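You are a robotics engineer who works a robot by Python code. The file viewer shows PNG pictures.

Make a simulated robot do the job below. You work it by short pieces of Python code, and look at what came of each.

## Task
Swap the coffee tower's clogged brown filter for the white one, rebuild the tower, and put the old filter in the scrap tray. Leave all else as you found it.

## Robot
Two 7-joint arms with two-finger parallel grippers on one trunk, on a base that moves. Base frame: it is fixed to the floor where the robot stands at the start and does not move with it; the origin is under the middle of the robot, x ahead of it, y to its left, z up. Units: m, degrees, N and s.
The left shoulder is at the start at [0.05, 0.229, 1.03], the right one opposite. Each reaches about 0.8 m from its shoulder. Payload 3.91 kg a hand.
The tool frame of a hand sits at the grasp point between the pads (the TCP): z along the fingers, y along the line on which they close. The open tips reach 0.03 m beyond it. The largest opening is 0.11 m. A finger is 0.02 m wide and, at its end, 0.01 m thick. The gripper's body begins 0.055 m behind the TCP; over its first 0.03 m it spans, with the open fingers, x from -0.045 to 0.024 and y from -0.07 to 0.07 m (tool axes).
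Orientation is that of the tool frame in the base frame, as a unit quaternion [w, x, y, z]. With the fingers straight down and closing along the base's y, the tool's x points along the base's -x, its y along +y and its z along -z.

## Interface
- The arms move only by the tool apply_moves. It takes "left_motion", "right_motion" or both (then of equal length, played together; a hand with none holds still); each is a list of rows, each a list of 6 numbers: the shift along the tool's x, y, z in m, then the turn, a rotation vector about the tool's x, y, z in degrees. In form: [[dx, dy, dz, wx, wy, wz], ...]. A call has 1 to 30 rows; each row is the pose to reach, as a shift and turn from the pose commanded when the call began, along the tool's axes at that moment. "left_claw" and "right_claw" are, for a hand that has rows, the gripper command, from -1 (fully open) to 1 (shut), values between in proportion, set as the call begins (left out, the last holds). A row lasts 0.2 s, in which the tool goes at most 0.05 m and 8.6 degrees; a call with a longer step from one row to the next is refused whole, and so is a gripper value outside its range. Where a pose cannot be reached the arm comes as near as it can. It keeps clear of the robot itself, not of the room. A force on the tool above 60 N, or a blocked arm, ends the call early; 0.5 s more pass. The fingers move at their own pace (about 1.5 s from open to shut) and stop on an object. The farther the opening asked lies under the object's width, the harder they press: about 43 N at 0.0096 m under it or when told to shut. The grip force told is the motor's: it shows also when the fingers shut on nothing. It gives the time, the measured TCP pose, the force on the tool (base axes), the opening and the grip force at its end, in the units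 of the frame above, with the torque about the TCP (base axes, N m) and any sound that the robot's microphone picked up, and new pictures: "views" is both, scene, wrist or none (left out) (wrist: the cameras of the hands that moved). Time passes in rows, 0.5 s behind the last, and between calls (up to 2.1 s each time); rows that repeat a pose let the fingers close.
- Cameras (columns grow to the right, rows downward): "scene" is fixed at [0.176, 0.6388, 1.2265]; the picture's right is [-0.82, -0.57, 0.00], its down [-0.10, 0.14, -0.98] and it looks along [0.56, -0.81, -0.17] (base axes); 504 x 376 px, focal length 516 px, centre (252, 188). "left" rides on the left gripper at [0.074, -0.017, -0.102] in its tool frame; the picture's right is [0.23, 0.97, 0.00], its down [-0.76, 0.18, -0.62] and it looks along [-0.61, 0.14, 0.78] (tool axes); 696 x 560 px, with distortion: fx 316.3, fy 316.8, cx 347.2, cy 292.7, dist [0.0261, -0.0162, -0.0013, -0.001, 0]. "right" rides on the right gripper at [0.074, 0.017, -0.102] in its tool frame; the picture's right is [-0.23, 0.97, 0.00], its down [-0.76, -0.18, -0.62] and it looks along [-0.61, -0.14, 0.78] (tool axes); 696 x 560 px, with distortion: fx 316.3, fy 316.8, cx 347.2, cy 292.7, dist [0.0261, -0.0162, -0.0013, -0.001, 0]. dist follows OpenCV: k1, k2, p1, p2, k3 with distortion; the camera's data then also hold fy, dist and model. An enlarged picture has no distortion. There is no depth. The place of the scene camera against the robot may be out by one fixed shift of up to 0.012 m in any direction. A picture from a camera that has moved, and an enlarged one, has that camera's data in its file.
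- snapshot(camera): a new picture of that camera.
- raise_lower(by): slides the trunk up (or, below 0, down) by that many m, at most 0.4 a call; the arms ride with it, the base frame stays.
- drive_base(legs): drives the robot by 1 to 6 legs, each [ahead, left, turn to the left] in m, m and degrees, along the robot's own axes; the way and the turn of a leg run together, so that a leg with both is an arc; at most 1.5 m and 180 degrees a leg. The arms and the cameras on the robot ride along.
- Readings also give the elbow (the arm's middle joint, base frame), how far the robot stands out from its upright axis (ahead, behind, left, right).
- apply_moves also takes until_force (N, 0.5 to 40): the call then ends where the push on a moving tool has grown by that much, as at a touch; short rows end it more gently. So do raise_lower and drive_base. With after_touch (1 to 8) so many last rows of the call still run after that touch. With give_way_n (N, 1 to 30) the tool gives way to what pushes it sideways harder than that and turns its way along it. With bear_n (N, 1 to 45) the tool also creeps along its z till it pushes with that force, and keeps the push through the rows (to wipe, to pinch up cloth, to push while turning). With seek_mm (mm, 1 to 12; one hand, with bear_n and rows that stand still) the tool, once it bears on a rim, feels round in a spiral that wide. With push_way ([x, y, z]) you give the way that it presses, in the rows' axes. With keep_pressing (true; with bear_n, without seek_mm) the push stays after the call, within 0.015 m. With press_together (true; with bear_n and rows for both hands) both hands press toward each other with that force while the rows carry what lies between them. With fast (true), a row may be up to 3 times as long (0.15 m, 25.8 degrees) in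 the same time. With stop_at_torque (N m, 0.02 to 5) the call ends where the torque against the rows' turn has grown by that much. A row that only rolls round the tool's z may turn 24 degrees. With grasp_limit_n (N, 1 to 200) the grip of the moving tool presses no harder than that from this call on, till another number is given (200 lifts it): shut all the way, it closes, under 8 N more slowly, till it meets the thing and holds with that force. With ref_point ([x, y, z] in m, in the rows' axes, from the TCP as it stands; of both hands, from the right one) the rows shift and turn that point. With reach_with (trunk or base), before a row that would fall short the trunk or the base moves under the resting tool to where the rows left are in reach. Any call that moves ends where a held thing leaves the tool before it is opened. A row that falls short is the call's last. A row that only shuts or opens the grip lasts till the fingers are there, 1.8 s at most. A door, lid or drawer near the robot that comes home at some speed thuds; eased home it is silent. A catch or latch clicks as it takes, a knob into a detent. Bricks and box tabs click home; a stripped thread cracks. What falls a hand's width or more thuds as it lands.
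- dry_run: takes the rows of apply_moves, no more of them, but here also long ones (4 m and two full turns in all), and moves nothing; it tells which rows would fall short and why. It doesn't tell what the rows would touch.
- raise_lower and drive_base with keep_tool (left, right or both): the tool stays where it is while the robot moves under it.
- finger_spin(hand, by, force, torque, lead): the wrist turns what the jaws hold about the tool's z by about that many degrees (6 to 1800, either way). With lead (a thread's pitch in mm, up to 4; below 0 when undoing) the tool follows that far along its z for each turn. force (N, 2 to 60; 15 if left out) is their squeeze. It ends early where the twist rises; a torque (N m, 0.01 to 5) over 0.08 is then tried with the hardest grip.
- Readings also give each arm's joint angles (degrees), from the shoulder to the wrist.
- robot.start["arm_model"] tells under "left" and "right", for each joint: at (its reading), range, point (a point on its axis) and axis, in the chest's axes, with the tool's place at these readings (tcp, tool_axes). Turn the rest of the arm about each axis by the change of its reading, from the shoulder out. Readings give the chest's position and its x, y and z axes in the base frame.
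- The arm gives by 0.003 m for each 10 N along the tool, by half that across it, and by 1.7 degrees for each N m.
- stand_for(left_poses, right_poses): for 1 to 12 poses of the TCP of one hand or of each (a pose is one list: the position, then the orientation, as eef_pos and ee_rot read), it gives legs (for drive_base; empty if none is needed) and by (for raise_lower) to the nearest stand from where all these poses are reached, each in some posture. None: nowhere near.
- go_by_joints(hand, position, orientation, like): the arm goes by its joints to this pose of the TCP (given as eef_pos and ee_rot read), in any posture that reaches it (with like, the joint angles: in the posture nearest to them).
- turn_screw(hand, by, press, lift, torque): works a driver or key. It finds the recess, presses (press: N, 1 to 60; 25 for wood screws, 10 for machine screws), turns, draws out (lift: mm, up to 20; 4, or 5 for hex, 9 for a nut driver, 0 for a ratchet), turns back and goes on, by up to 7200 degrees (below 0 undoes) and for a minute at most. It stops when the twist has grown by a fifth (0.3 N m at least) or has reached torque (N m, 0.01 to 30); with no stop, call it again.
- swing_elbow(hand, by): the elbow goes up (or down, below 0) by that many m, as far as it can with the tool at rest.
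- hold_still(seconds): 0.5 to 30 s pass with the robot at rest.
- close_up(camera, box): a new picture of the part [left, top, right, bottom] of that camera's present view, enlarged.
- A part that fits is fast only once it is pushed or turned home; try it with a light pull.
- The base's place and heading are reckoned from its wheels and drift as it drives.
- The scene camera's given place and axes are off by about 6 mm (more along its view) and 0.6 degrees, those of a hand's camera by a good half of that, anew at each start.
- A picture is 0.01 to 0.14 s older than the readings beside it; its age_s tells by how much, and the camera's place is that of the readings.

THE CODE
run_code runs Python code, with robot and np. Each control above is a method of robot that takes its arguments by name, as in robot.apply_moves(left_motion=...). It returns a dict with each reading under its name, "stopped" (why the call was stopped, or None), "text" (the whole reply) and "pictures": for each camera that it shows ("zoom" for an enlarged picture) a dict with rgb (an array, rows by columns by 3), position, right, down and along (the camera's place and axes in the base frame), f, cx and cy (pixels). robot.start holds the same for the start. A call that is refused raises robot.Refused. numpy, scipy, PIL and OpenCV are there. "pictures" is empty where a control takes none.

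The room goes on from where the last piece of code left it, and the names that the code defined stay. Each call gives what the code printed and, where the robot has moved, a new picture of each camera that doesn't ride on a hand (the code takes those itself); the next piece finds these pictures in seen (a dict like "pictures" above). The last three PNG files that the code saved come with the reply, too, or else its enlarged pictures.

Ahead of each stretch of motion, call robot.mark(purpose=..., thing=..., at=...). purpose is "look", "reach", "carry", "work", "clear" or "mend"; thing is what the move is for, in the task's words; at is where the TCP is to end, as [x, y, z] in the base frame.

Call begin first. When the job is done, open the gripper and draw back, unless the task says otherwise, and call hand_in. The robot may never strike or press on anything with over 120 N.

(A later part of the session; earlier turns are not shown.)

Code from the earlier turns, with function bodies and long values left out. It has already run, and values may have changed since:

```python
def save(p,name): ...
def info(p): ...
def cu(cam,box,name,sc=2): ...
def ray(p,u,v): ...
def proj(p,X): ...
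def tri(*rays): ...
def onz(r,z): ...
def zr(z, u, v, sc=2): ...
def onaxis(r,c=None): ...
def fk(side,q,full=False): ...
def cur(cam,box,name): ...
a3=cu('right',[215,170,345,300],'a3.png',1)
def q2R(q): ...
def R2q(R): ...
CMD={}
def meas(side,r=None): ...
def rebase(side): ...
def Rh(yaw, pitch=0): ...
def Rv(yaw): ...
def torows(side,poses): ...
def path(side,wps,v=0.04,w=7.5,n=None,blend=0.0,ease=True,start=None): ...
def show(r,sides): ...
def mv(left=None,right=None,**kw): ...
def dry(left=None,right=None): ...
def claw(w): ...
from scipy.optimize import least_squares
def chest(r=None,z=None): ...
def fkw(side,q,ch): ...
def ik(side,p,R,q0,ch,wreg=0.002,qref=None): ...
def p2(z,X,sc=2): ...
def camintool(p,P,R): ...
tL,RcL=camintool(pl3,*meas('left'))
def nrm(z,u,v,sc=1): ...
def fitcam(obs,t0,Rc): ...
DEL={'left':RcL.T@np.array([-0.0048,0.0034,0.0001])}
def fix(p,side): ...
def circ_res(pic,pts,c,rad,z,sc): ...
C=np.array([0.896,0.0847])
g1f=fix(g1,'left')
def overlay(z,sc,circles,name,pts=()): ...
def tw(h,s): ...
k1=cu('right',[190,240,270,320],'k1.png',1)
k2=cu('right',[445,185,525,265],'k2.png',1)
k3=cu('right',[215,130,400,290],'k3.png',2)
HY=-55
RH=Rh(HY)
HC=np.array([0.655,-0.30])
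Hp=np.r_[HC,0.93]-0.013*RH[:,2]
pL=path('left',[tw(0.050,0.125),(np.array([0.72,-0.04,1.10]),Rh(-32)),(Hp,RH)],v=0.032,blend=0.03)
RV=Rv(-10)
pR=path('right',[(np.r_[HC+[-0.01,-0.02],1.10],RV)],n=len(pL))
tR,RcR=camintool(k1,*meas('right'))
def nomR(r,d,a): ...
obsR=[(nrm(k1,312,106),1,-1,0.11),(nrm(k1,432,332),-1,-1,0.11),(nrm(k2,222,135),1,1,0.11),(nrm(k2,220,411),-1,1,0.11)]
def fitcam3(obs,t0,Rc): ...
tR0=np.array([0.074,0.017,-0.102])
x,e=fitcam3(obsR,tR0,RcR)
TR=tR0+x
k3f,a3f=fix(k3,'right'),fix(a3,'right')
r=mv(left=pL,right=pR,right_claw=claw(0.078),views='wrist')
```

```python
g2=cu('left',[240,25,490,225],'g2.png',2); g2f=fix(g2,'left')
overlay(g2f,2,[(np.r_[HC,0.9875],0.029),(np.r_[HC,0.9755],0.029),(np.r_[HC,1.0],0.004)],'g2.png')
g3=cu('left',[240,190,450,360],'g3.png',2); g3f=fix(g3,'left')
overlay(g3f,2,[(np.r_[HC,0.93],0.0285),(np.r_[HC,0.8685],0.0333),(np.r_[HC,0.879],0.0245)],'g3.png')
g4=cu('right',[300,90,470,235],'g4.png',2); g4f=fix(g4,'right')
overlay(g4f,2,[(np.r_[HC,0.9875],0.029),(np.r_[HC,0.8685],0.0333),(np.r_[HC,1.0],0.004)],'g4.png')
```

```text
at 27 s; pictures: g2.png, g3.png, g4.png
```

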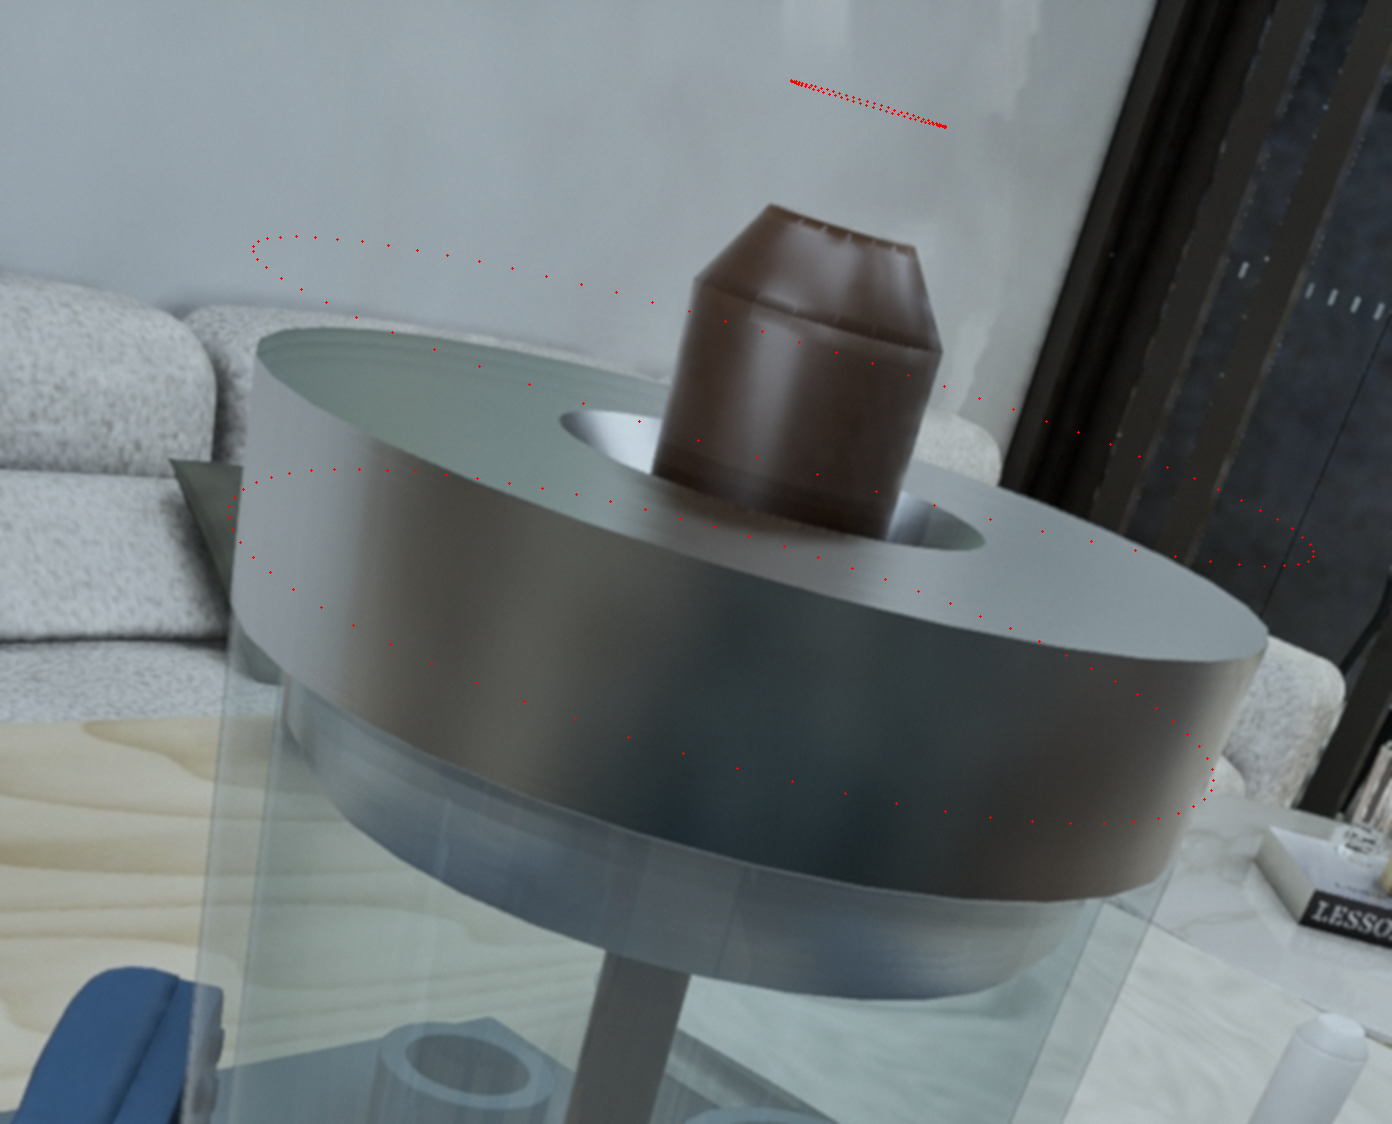

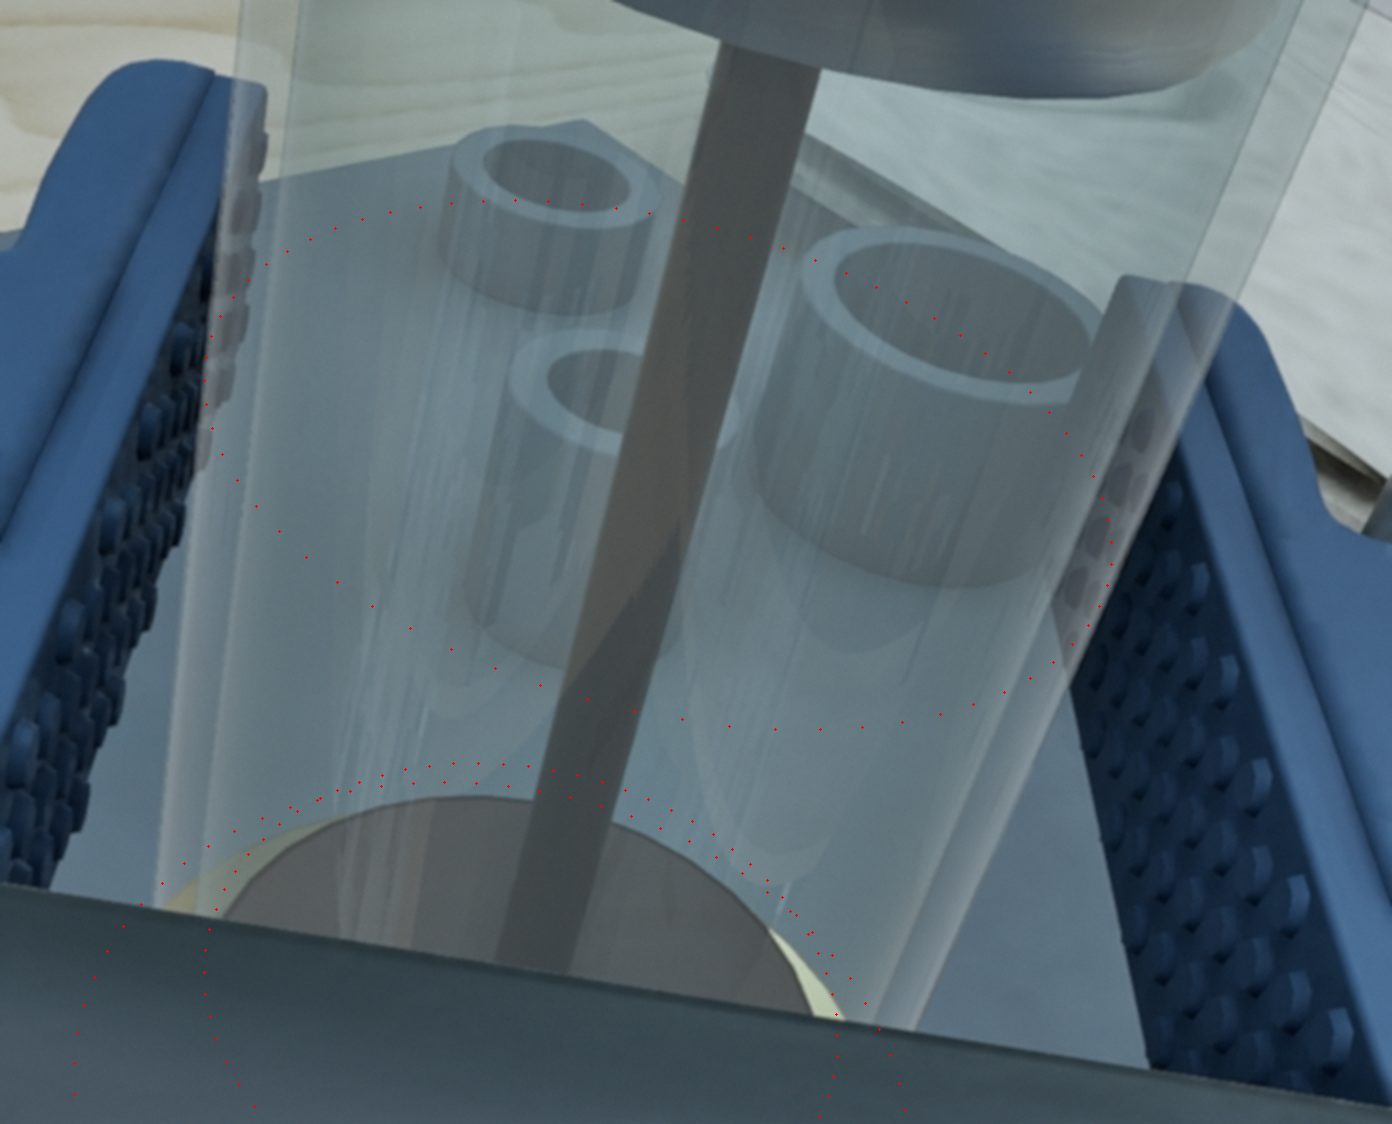

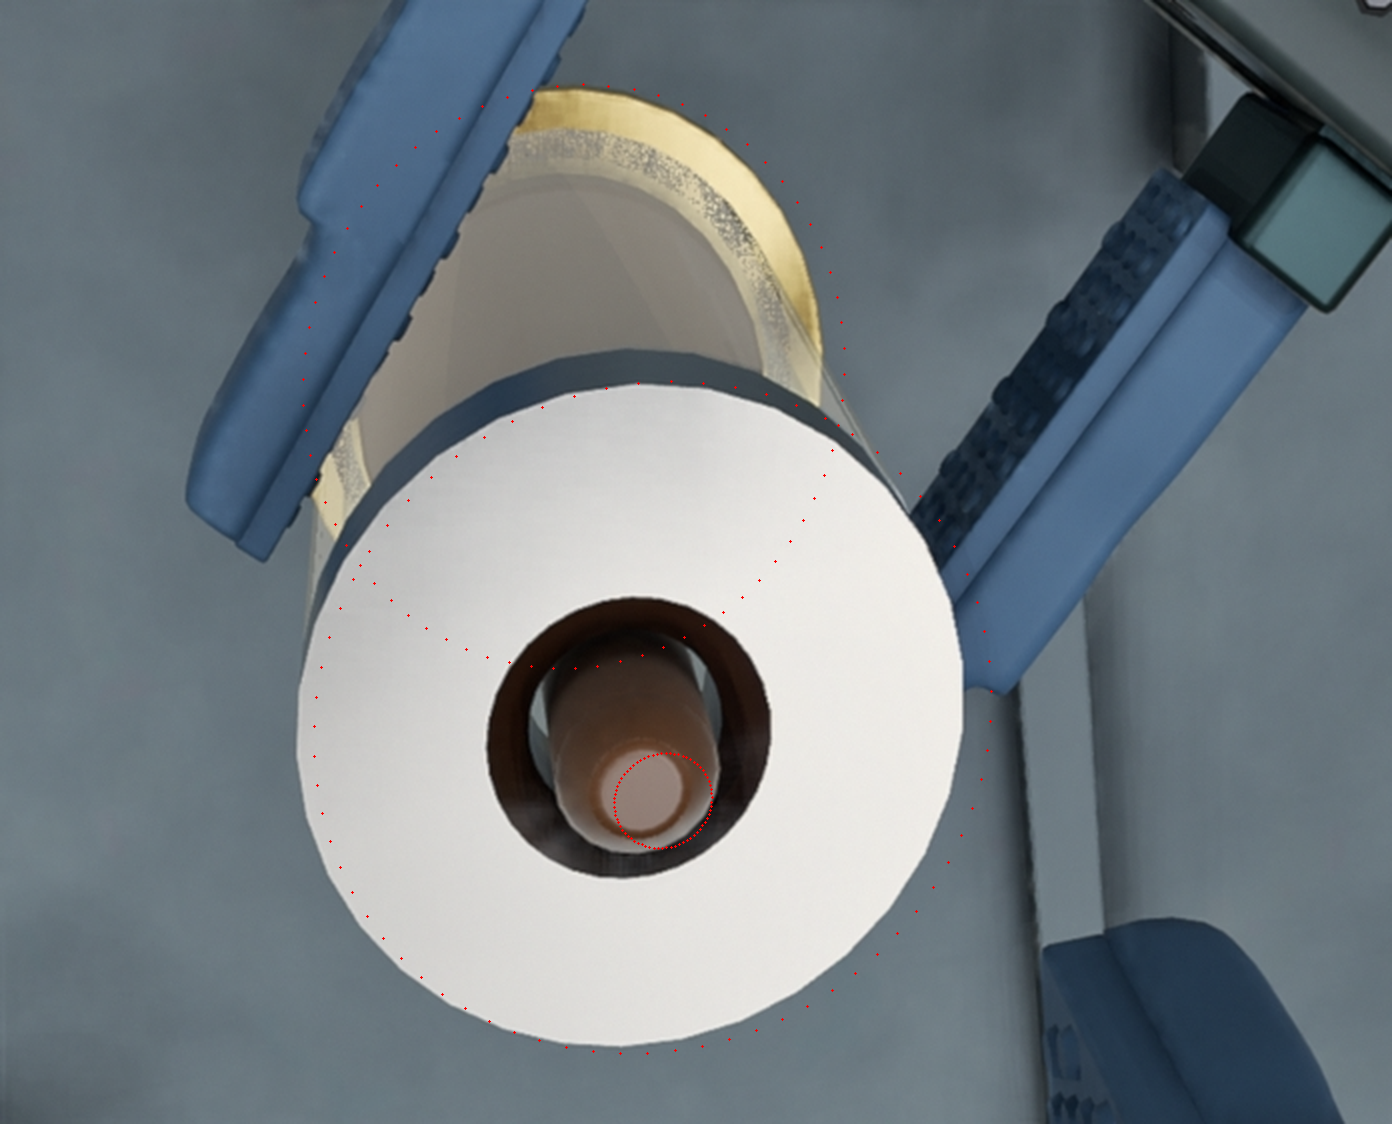

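```python
from scipy.ndimage import gaussian_filter, map_coordinates
def cpts(c,rad,a): return np.array(c)+rad*np.c_[np.cos(a),np.sin(a),0*a]
def edges(z,c,rad,angs,win=5,sig=1.0):
    im=np.asarray(z['rgb'],float); im=np.stack([gaussian_filter(im[...,k],sig) for k in range(3)],-1)
    U=proj(z,cpts(c,rad,angs)); U2=proj(z,cpts(c,rad,angs+0.01)); T=U2-U; T/=np.linalg.norm(T,axis=1)[:,None]; N=np.c_[-T[:,1],T[:,0]]
    out=[]; s=np.arange(-win,win+0.01,0.25)
    for a,u,n in zip(angs,U,N):
        X=u+s[:,None]*n
        if X.min()<1 or X[:,0].max()>im.shape[1]-2 or X[:,1].max()>im.shape[0]-2: continue
        pr_=np.stack([map_coordinates(im[...,k],[X[:,1],X[:,0]],order=1) for k in range(3)],-1)
        g=np.linalg.norm(pr_[4:]-pr_[:-4],axis=1); i=np.argmax(g)
        if g[i]>3: out.append((a,X[i+2],n))
    return out
def fitc(z,c,rad,angs=None,wins=(12,6,3),fixz=False):
    angs=np.radians(np.arange(0,360,3.)) if angs is None else np.radians(angs); c=np.array(c,float)
    for w in wins:
        E=edges(z,c,rad,angs,w); A=np.array([e[0] for e in E]); X=np.array([e[1] for e in E]); N=np.array([e[2] for e in E])
        full=(lambda x:np.r_[x,c[2]]) if fixz else (lambda x:x)
        f=lambda x:((proj(z,cpts(full(x),rad,A))-X)*N).sum(1)
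        s=least_squares(f,c[:2] if fixz else c,loss='cauchy',f_scale=0.7,x_scale=0.001); c=full(s.x)
    return c,float(np.median(np.abs(s.fun))),len(E)
def intool(side,X,pic=None):
    if pic is None: P,R=CMD[side]
    else:
        Rw=np.column_stack([pic['right'],pic['down'],pic['along']]); R=Rw@{'left':RcL,'right':RcR}[side].T
        P=np.array(pic['position'])-R@{'left':TL,'right':TR}[side]
    return R.T@(np.array(X)-P)
TL=tL+np.array([-0.00508,0.00363,0.0])
c=fitc(g1f,np.r_[C,1.1155],0.029); print('lid at grasp',c,intool('left',c[0],g1f))
c=fitc(g2f,np.r_[HC,0.983],0.029); print('lid now (left cam)',c,intool('left',c[0],g2f))
c=fitc(g4f,np.r_[HC,0.983],0.029); print('lid now (right cam)',c,intool('right',c[0],g4f), intool('right',c[0]))
k4=cu('right',[215,235,295,315],'k4.png',1); k5=cu('right',[405,195,485,275],'k5.png',1)
k6=cu('right',[125,155,235,250],'k6.png',1)
```

```text
lid at grasp (array([0.8953, 0.0853, 1.1156]), 0.8616836639391559, 106) [ 0.0584 -0.0011  0.0132]
lid now (left cam) (array([ 0.6558, -0.3018,  0.9829]), 0.549670424680428, 108) [ 0.0545 -0.0002  0.0142]
lid now (right cam) (array([ 0.6553, -0.3019,  0.9838]), 0.24856391613084797, 120) [-0.0062  0.0205  0.1162] [-0.007   0.0196  0.1162]
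at 27 s; pictures: k4.png, k5.png, k6.png
```

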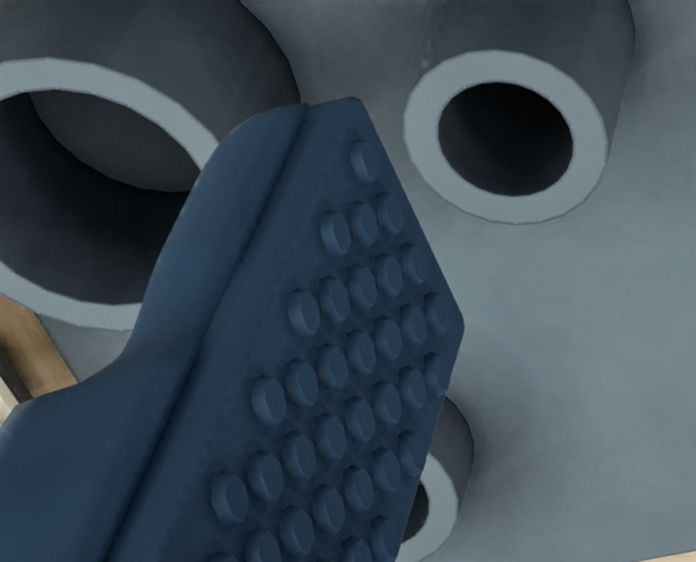

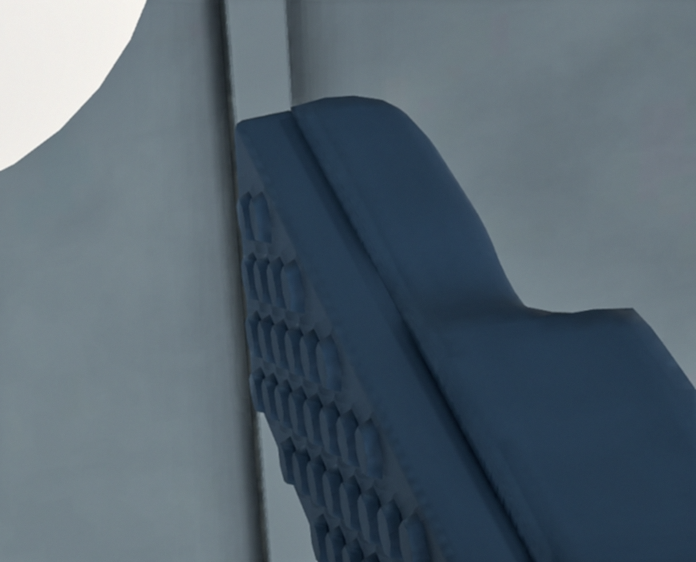

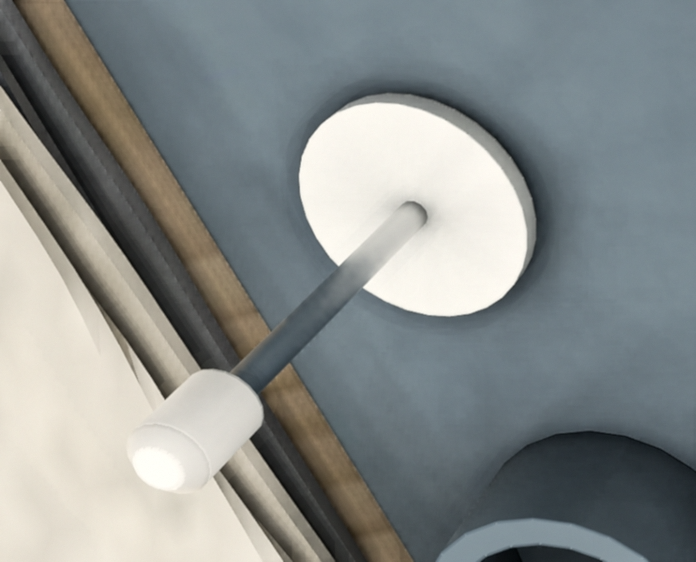

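```python
k6f=fix(k6,'right')
print('top',tri(zr(k6f,160,466,1),zr(k3f,349,386),zr(a3f,153,240,1),zr(g2f,1337,1017)))
print('foot',tri(zr(k6f,412,214,1),zr(k3f,430,252),zr(a3f,230,111,1)))
for rad in (0.0245,0.025): print(rad,fitc(k6f,[0.64,-0.545,0.785],rad,wins=(25,12,6,3)))
print('holder',tri(zr(fix(k4,'right'),505,137,1),zr(k3f,782,526),zr(a3f,497,311,1),zr(g3f,628,392)))
obsR2=obsR+[(nrm(k4,358,96),1,-1,0.0781),(nrm(k4,465,326),-1,-1,0.0781),(nrm(k5,237,122),1,1,0.0781)]
print(fitcam3(obsR2,tR0,RcR))
```

```text
top (array([ 0.6412, -0.5459,  0.8969]), [0.0005005655315927304, 0.0035768981738279384, 0.00114196875007138, 0.0037176635157628616])
foot (array([ 0.6393, -0.5451,  0.7794]), [0.0011196912943671413, 0.002335853319630906, 0.001731080805649905])
0.0245 (array([ 0.6398, -0.5419,  0.7826]), 0.24350888437390547, 119)
0.025 (array([ 0.6411, -0.5471,  0.7741]), 0.22157919363315254, 119)
holder (array([ 0.755 , -0.4737,  0.8131]), [0.0002775282741372704, 0.003204583693332434, 0.0009122336054347528, 0.002762952518467446])
(array([0.0005, 0.0019, 0.0027]), array([-0.0145,  0.3358,  0.2346,  0.1337, -0.1014, -0.305 ,  0.0721,
       -0.2451, -0.0759,  0.2145,  0.0871,  0.1741, -0.1533, -0.2257]))
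at 27 s; pictures: none, as the robot has not moved
```

```python
LID=np.array([0.6555,-0.3020,0.9833]); GL=LID+[0,0,0.021]
robot.mark(purpose='reach',thing='chamber lid',at=GL.tolist())
pR=path('right',[(GL+[0,0,0.04],RV),(GL,RV)],v=0.022,blend=0.015)
r=mv(left=[CMD['left']],right=pR,grasp_limit_n=38,views='wrist')
save(r['pictures']['right'],'r7.png')
g2=cu('left',[215,0,515,240],'g2.png',2); g2f=fix(g2,'left')
c=fitc(g2f,LID,0.029); print('lid (left cam)',c,intool('left',c[0],g2f))
g4=cu('right',[240,170,470,355],'g4.png',1); g4f=fix(g4,'right')
c=fitc(g4f,LID,0.029); print('lid (right cam)',c,intool('right',c[0],g4f), intool('right',c[0]))
```

```text
left pos [ 0.6472 -0.2899  0.9296] err [-0.0003 -0.0005 -0.0004] rot err [ 0.15  0.11 -0.02] F [1.5, -0.5, -3.7] T [0.06, 0.06, -0.01] w 0.0568 g 34.1 q [35.2, 26.8, -75.9, 100.6, 120.9, 24.9, 100.7] elbow [0.4728, 0.1605, 0.971]
right pos [ 0.6552 -0.3004  1.0035] err [-0.0003  0.0016 -0.0008] rot err [0.   0.   0.02] F [0.6, 0.0, -0.2] T [0.01, 0.0, -0.01] w 0.0781 g 0.1 q [116.8, 14.4, -128.4, 90.3, -60.6, 62.0, -120.5] elbow [0.4658, -0.4954, 1.3267]
t 28.8 stopped None chest [0.1965, -0.1513, 1.1998]
  > left joints allow a turn about the tool's z of: [320.0, -130.0]
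  > right joints allow a turn about the tool's z of: [300.0, -50.0]
lid (left cam) (array([ 0.6563, -0.3028,  0.983 ]), 0.4568671131044746, 88) [0.0544 0.0001 0.0152]
lid (right cam) (array([ 0.6554, -0.3013,  0.9844]), 0.2602378270100258, 119) [0.0006 0.0007 0.0195] [0.0003 0.0007 0.0199]
at 29 s; pictures: scene, r7.png, g2.png, g4.png
```

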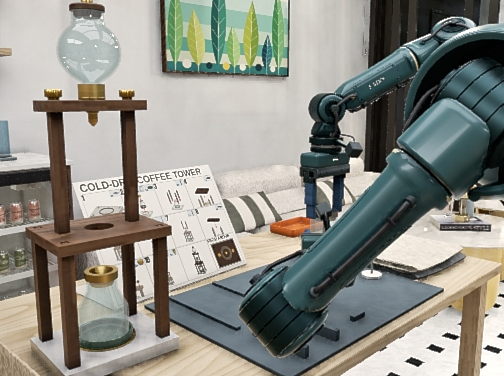

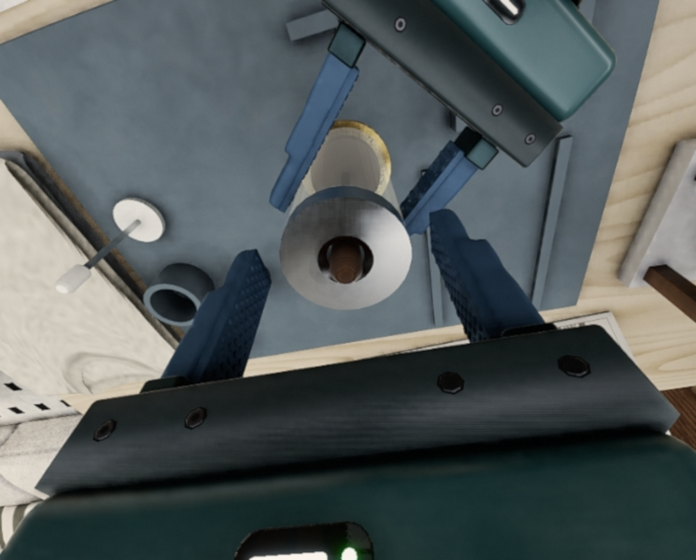

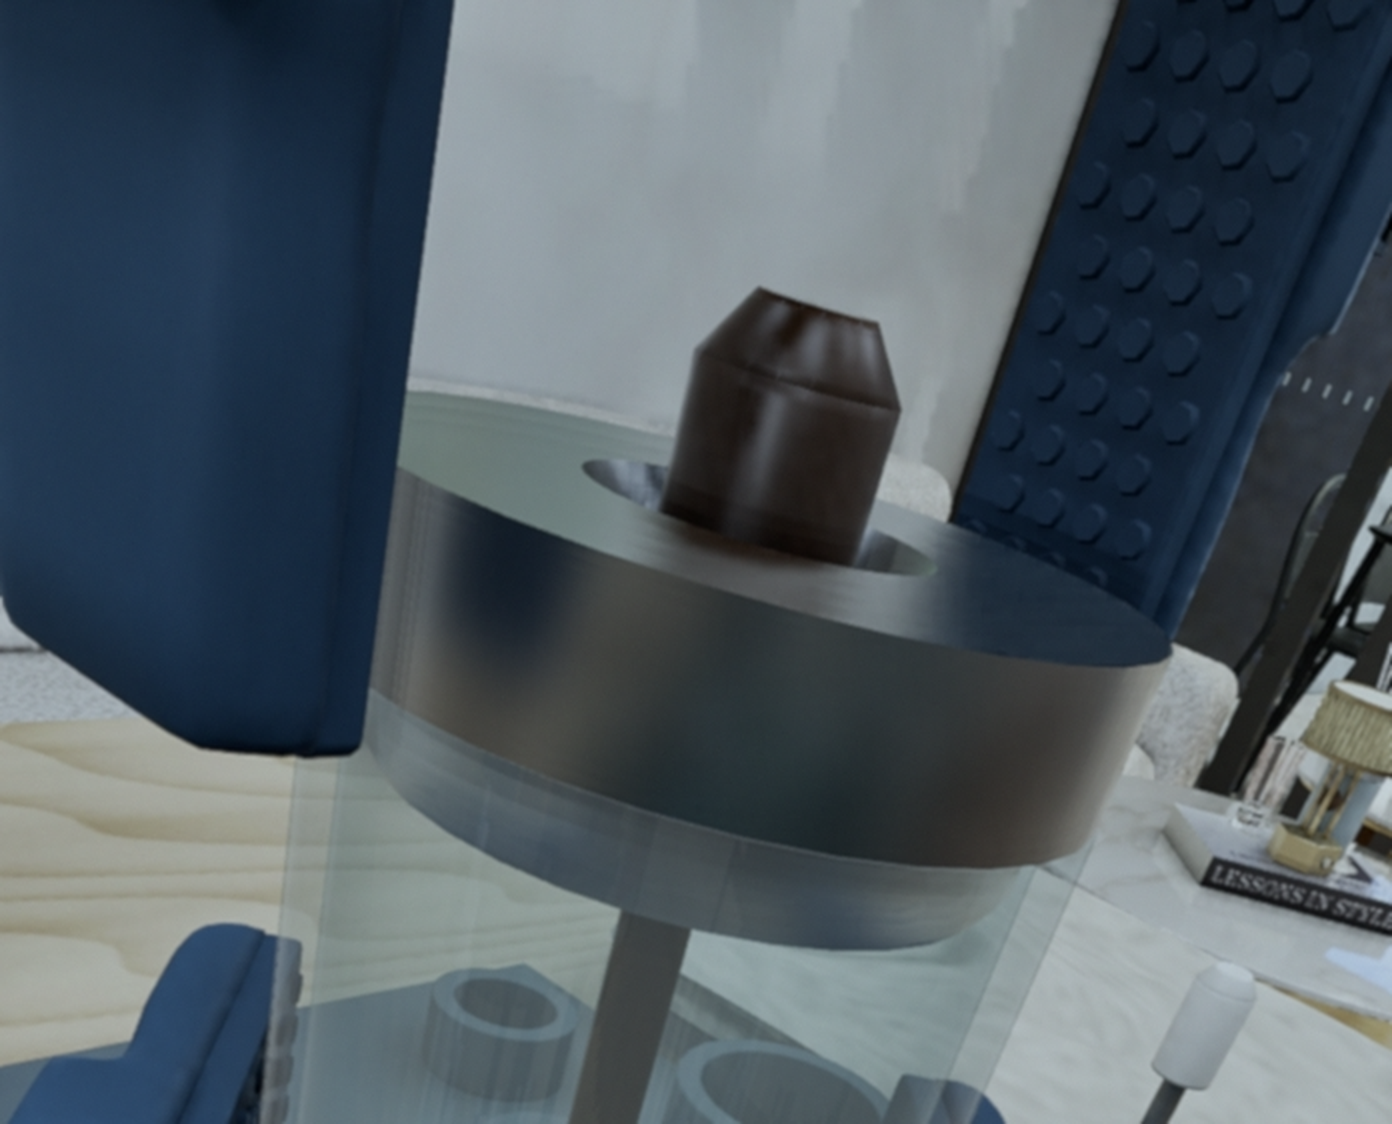

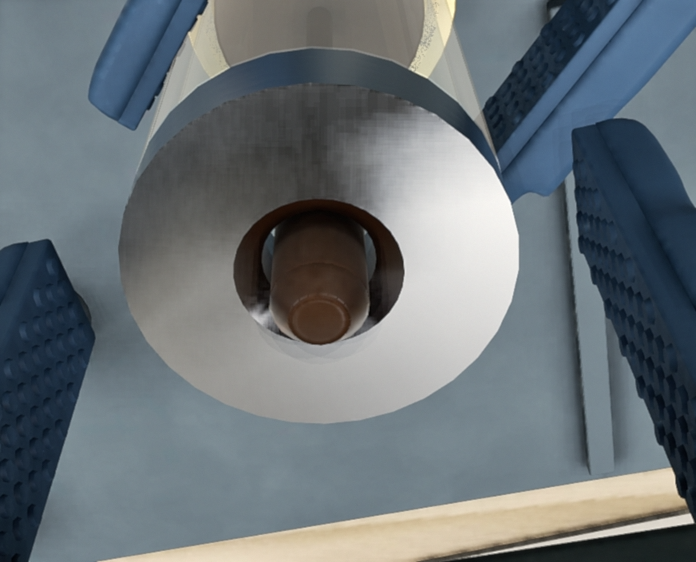

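```python
P,R=CMD['right']; X=P+R@np.array([0.01,0.040,0.03]); print(p2(g2f,X),onaxis(zr(g2f,358,752),X[:2]))
tipz=onaxis(zr(g2f,358,752),X[:2])[1]
if 0.9722<tipz<0.978:
    r=mv(right=[CMD['right']]*4,right_claw=1,grasp_limit_n=30)
    if 0.053<r['right_gripper_width']<0.061:
        robot.mark(purpose='carry',thing='chamber lid',at=(GL+[0,0,0.04]).tolist())
        r=mv(right=path('right',[(GL+[0,0,0.04],RV)],v=0.006),until_force=8,views='wrist')
        save(r['pictures']['right'],'r7.png')
        g5=cu('left',[215,0,515,240],'g5.png',1); g5f=fix(g5,'left')
        print(r['left_ft_force'],r['left_grip_force'])
```

```text
[373.1543 727.4933] (-0.0006, 0.9729)
right pos [ 0.6555 -0.3017  1.0039] err [ 0.      0.0003 -0.0004] rot err [ 0.11 -0.01  0.02] F [1.3, -0.8, 0.5] T [0.0, 0.01, 0.02] w 0.0572 g 27.0 q [116.8, 14.5, -128.3, 90.4, -60.6, 62.1, -120.5] elbow [0.4658, -0.4954, 1.3267]
t 30.6 stopped None chest [0.1965, -0.1513, 1.1998]
  > right joints allow a turn about the tool's z of: [300.0, -50.0]
right pos [ 0.6574 -0.3014  1.0449] err [0.0019 0.0006 0.0006] rot err [ 0.11 -0.01  0.02] F [0.0, -0.4, -0.3] T [0.01, -0.01, 0.02] w 0.0572 g 27.7 q [120.2, 15.8, -125.5, 90.0, -58.3, 67.0, -121.6] elbow [0.4563, -0.501, 1.3416]
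t 32.9 stopped None chest [0.1965, -0.1513, 1.1998]
  > right joints allow a turn about the tool's z of: [310.0, -50.0]
[-0.8, 0.6, -2.2] 34.3
at 33 s; pictures: scene, r7.png, g5.png
```

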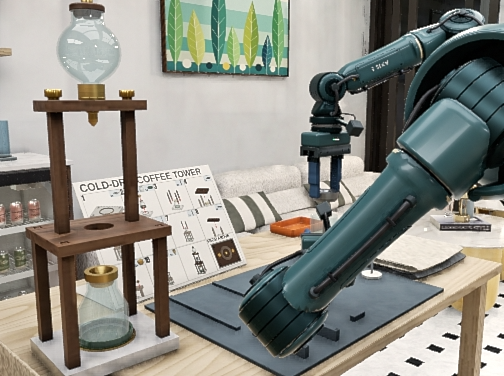

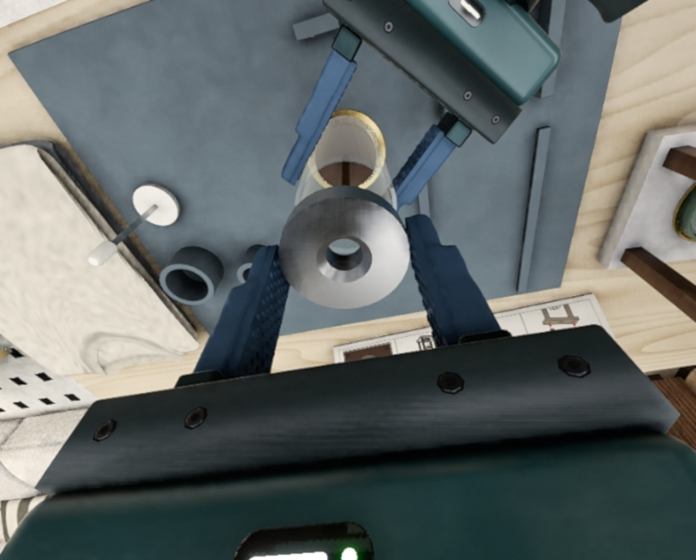

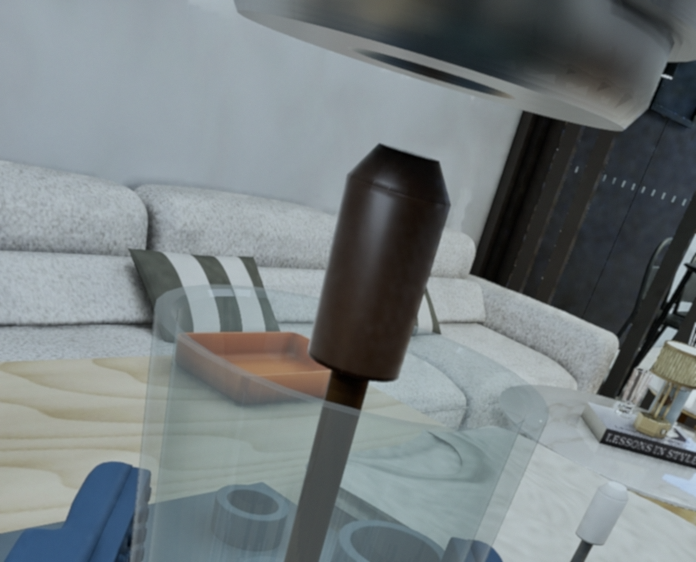

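```python
LP=np.array([0.555,-0.435])
robot.mark(purpose='carry',thing='chamber lid',at=[*LP,0.812])
pR=path('right',[(np.array([0.635,-0.33,1.052]),RV),(np.r_[LP+[0.015,0.015],1.02],RV),(np.r_[LP,0.93],RV),(np.r_[LP,0.83],RV)],v=0.03,blend=0.025)
r=mv(right=pR)
if not r['stopped']:
    r=mv(right=path('right',[(np.r_[LP,0.80],RV)],v=0.003,ease=False),until_force=3,views='wrist')
    save(r['pictures']['right'],'r8.png')
```

```text
right pos [ 0.5547 -0.4359  0.8296] err [-0.0003 -0.0009 -0.0004] rot err [ 0.11 -0.01  0.02] F [-0.4, -0.1, -0.4] T [-0.03, -0.03, -0.01] w 0.0572 g 27.3 q [89.9, 44.7, -125.0, 106.9, -101.6, 56.6, -114.3] elbow [0.4003, -0.6269, 1.1883]
t 36.0 stopped None chest [0.1965, -0.1513, 1.1998]
  > right joints allow a turn about the tool's z of: [290.0, -60.0]
right pos [ 0.555  -0.4354  0.8099] err [ 0.     -0.0004  0.0099] rot err [0.   0.   0.02] F [0.8, 0.2, 0.5] T [-0.04, 0.0, 0.02] w 0.0572 g 27.2 q [87.3, 43.3, -125.5, 104.4, -103.0, 54.7, -114.0] elbow [0.4053, -0.6257, 1.1757]
t 38.2 stopped stopped in row 9 (right hand): the force on the tool changed by as much as was asked; the commanded pose now lies on the row's line, as far along as the tool got chest [0.1965, -0.1518, 1.1973]
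  > right joints allow a turn about the tool's z of: [290.0, -60.0]
  > stopped in row 9 (right hand): the force on the tool changed by as much as was asked; the commanded pose now lies on the row's line, as far along as the tool got
at 38 s; pictures: scene, r8.png
```

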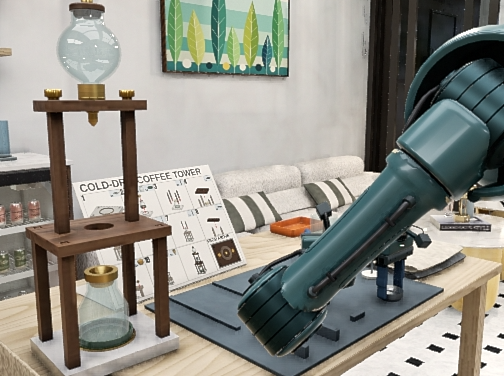

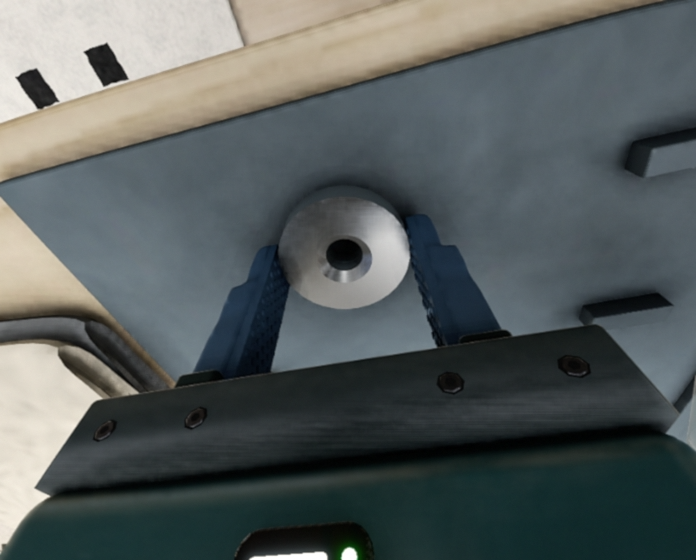

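```python
LIDP=np.r_[LP,0.8099]; CMD['right']=(LIDP.copy(),RV)
robot.mark(purpose='clear',thing='chamber lid',at=[*LP,0.93])
pR=[CMD['right']]*3+path('right',[(np.r_[LP,0.93],RV),(np.r_[LP+[0.02,0.02],1.03],RV)],v=0.04,blend=0.02)
r=mv(right=pR,right_claw=claw(0.074))
robot.mark(purpose='reach',thing='brown filter',at=GL.tolist())
r=mv(right=path('right',[(GL+[-0.03,-0.04,0.045],RV),(GL+[0,0,0.035],RV)],v=0.03,blend=0.02),right_claw=claw(0.036),views='wrist')
show(r,['left'])
g6=cu('right',[270,130,430,290],'g6.png',2); g6f=fix(g6,'right')
g7=cu('left',[215,0,515,240],'g7.png',2); g7f=fix(g7,'left')
```

```text
right pos [ 0.5757 -0.4136  1.0306] err [0.0007 0.0014 0.0006] rot err [0.   0.   0.02] F [0.0, 0.5, 0.2] T [-0.02, 0.02, -0.01] w 0.0741 g 0.1 q [111.6, 46.9, -112.9, 112.8, -79.0, 78.3, -118.1] elbow [0.3763, -0.6338, 1.2777]
t 40.9 stopped None chest [0.1955, -0.1518, 1.2012]
  > right joints allow a turn about the tool's z of: [300.0, -50.0]
right pos [ 0.6555 -0.3003  1.0384] err [ 0.      0.0017 -0.0009] rot err [ 0.03  0.34 -0.1 ] F [-0.8, 0.2, -0.7] T [-0.01, 0.01, 0.03] w 0.0355 g 0.1 q [107.4, 21.3, -108.0, 89.7, -73.3, 79.2, -115.8] elbow [0.4684, -0.5279, 1.2792]
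t 42.4 stopped None chest [0.1963, -0.1519, 1.1974]
  > right joints allow a turn about the tool's z of: [300.0, -50.0]
left pos [ 0.6472 -0.2898  0.9298] err [-0.0003 -0.0004 -0.0002] rot err [ 0.07 -0.04 -0.02] F [0.4, 0.1, -2.3] T [0.03, 0.0, 0.02] w 0.0568 g 34.2 q [35.9, 27.0, -76.5, 100.9, 121.5, 25.4, 100.6] elbow [0.4739, 0.1591, 0.9669]
t 42.4 stopped None chest [0.1963, -0.1519, 1.1974]
  > right joints allow a turn about the tool's z of: [300.0, -50.0]
at 42 s; pictures: scene, g6.png, g7.png
```

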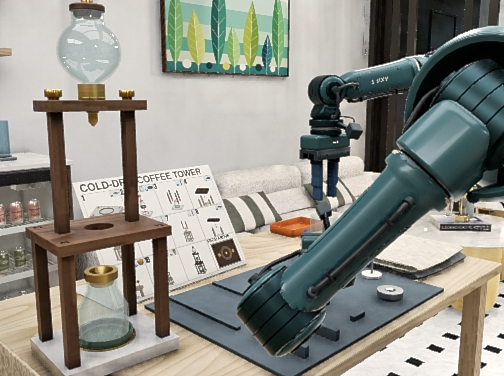

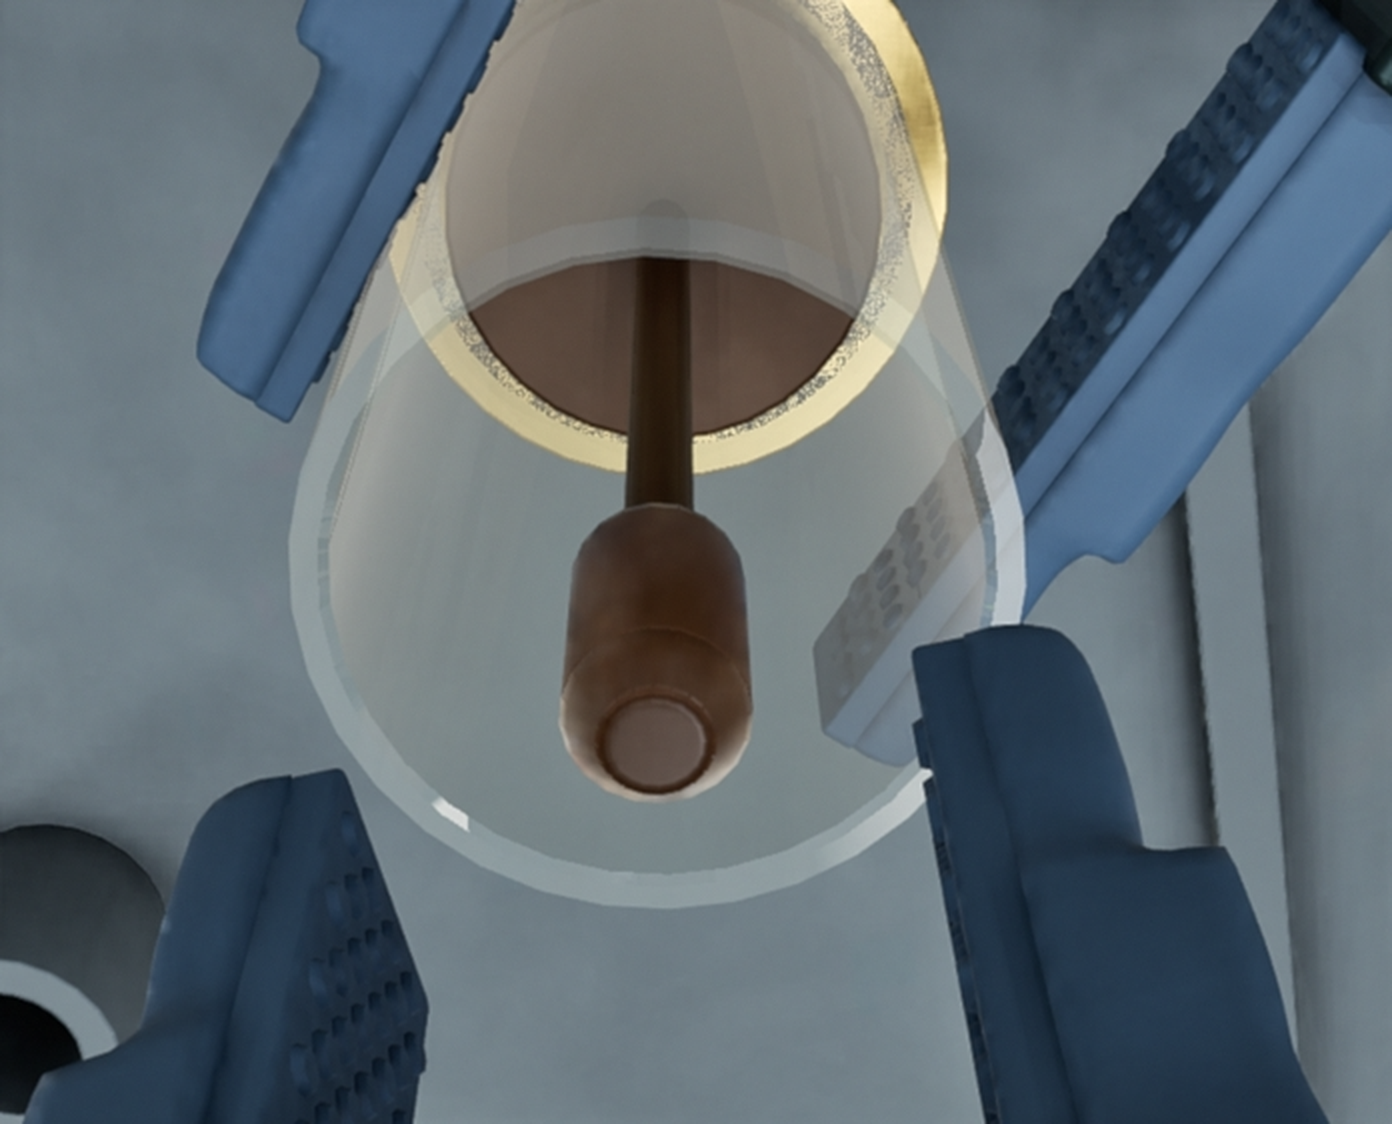

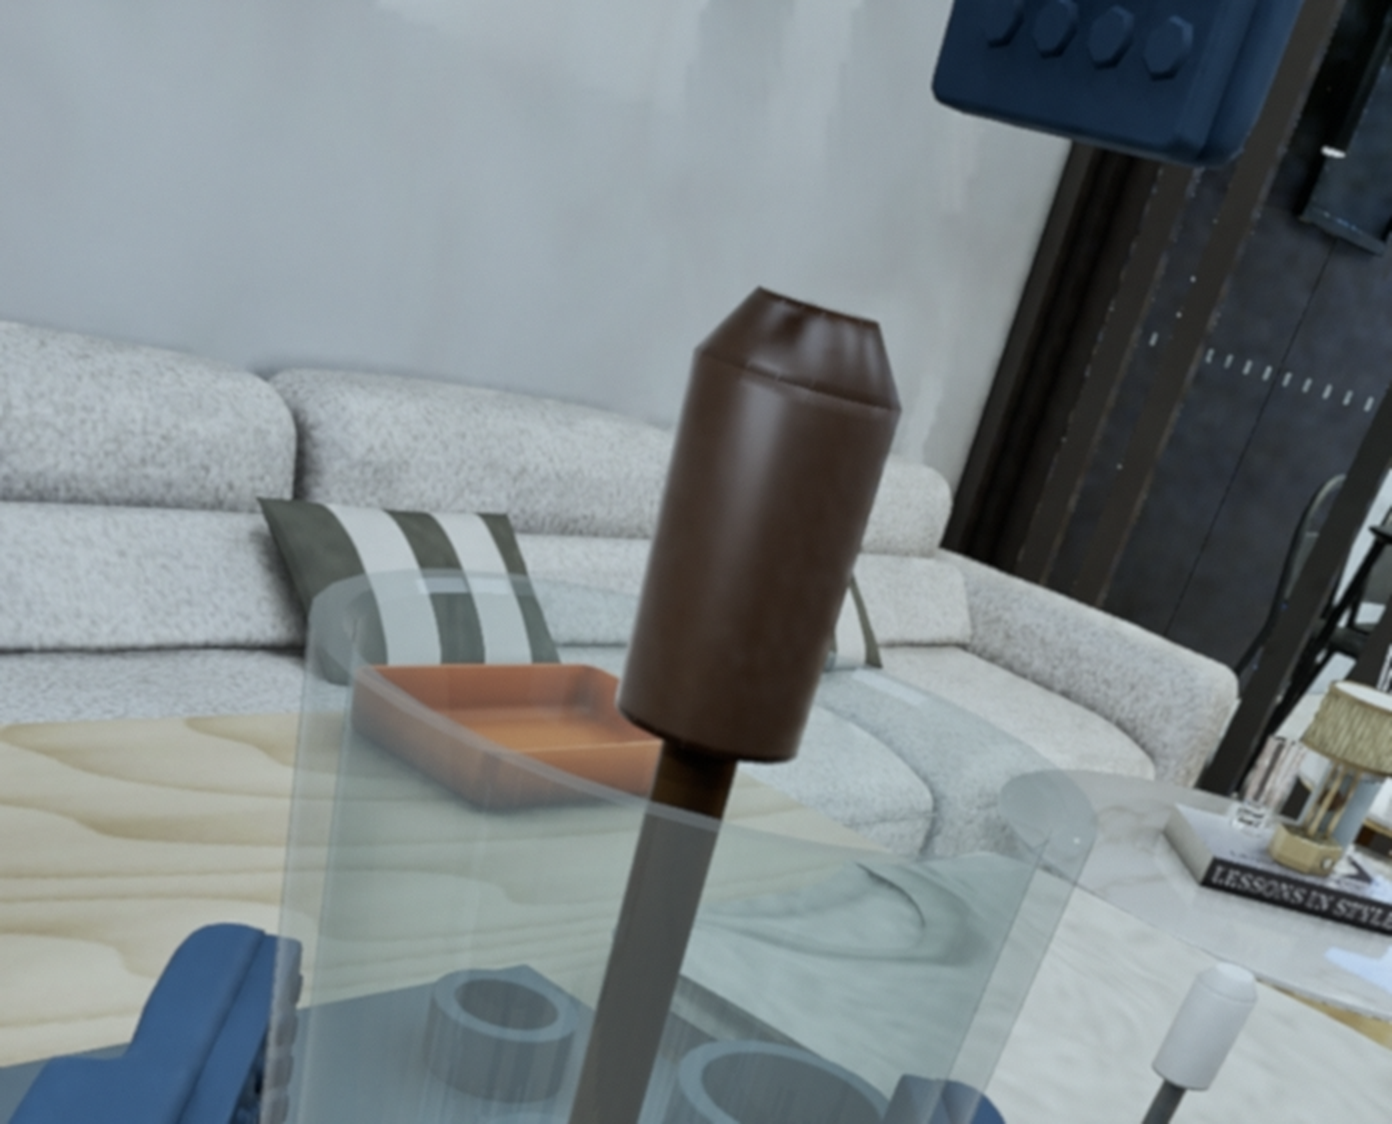

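```python
g8=cu('right',[280,105,420,265],'g8.png',1); g8f=fix(g8,'right')
rim=fitc(g8f,[0.6555,-0.3015,0.972],0.029,wins=(8,4,3)); print('rim',rim)
rimi=fitc(g8f,rim[0],0.0262,wins=(2,2)); print('rim inner',rimi)
fl=fitc(g8f,[0.6555,-0.3015,0.864],0.0333,wins=(6,4,3)); print('flange',fl)
fl2=fitc(g8f,np.r_[fl[0][:2],rim[0][2]-0.108],0.0333,wins=(4,3),fixz=True); print('flange',fl2)
print('knob',tri(zr(g6f,656,744),zr(g7f,819,304)))
overlay(g8f,2,[(rim[0],0.029),(fl[0],0.0333)],'g8.png')
```

```text
rim (array([ 0.6548, -0.3007,  0.9726]), 0.2549938120829243, 104)
rim inner (array([ 0.6553, -0.301 ,  0.9705]), 0.14381744371664898, 101)
flange (array([ 0.6551, -0.3011,  0.8623]), 0.29816160727722163, 104)
flange (array([ 0.6543, -0.301 ,  0.8646]), 0.7289166127542286, 100)
knob (array([ 0.6561, -0.3008,  0.9952]), [0.000395869088679541, 0.0003958690886796542])
at 42 s; pictures: g8.png
```

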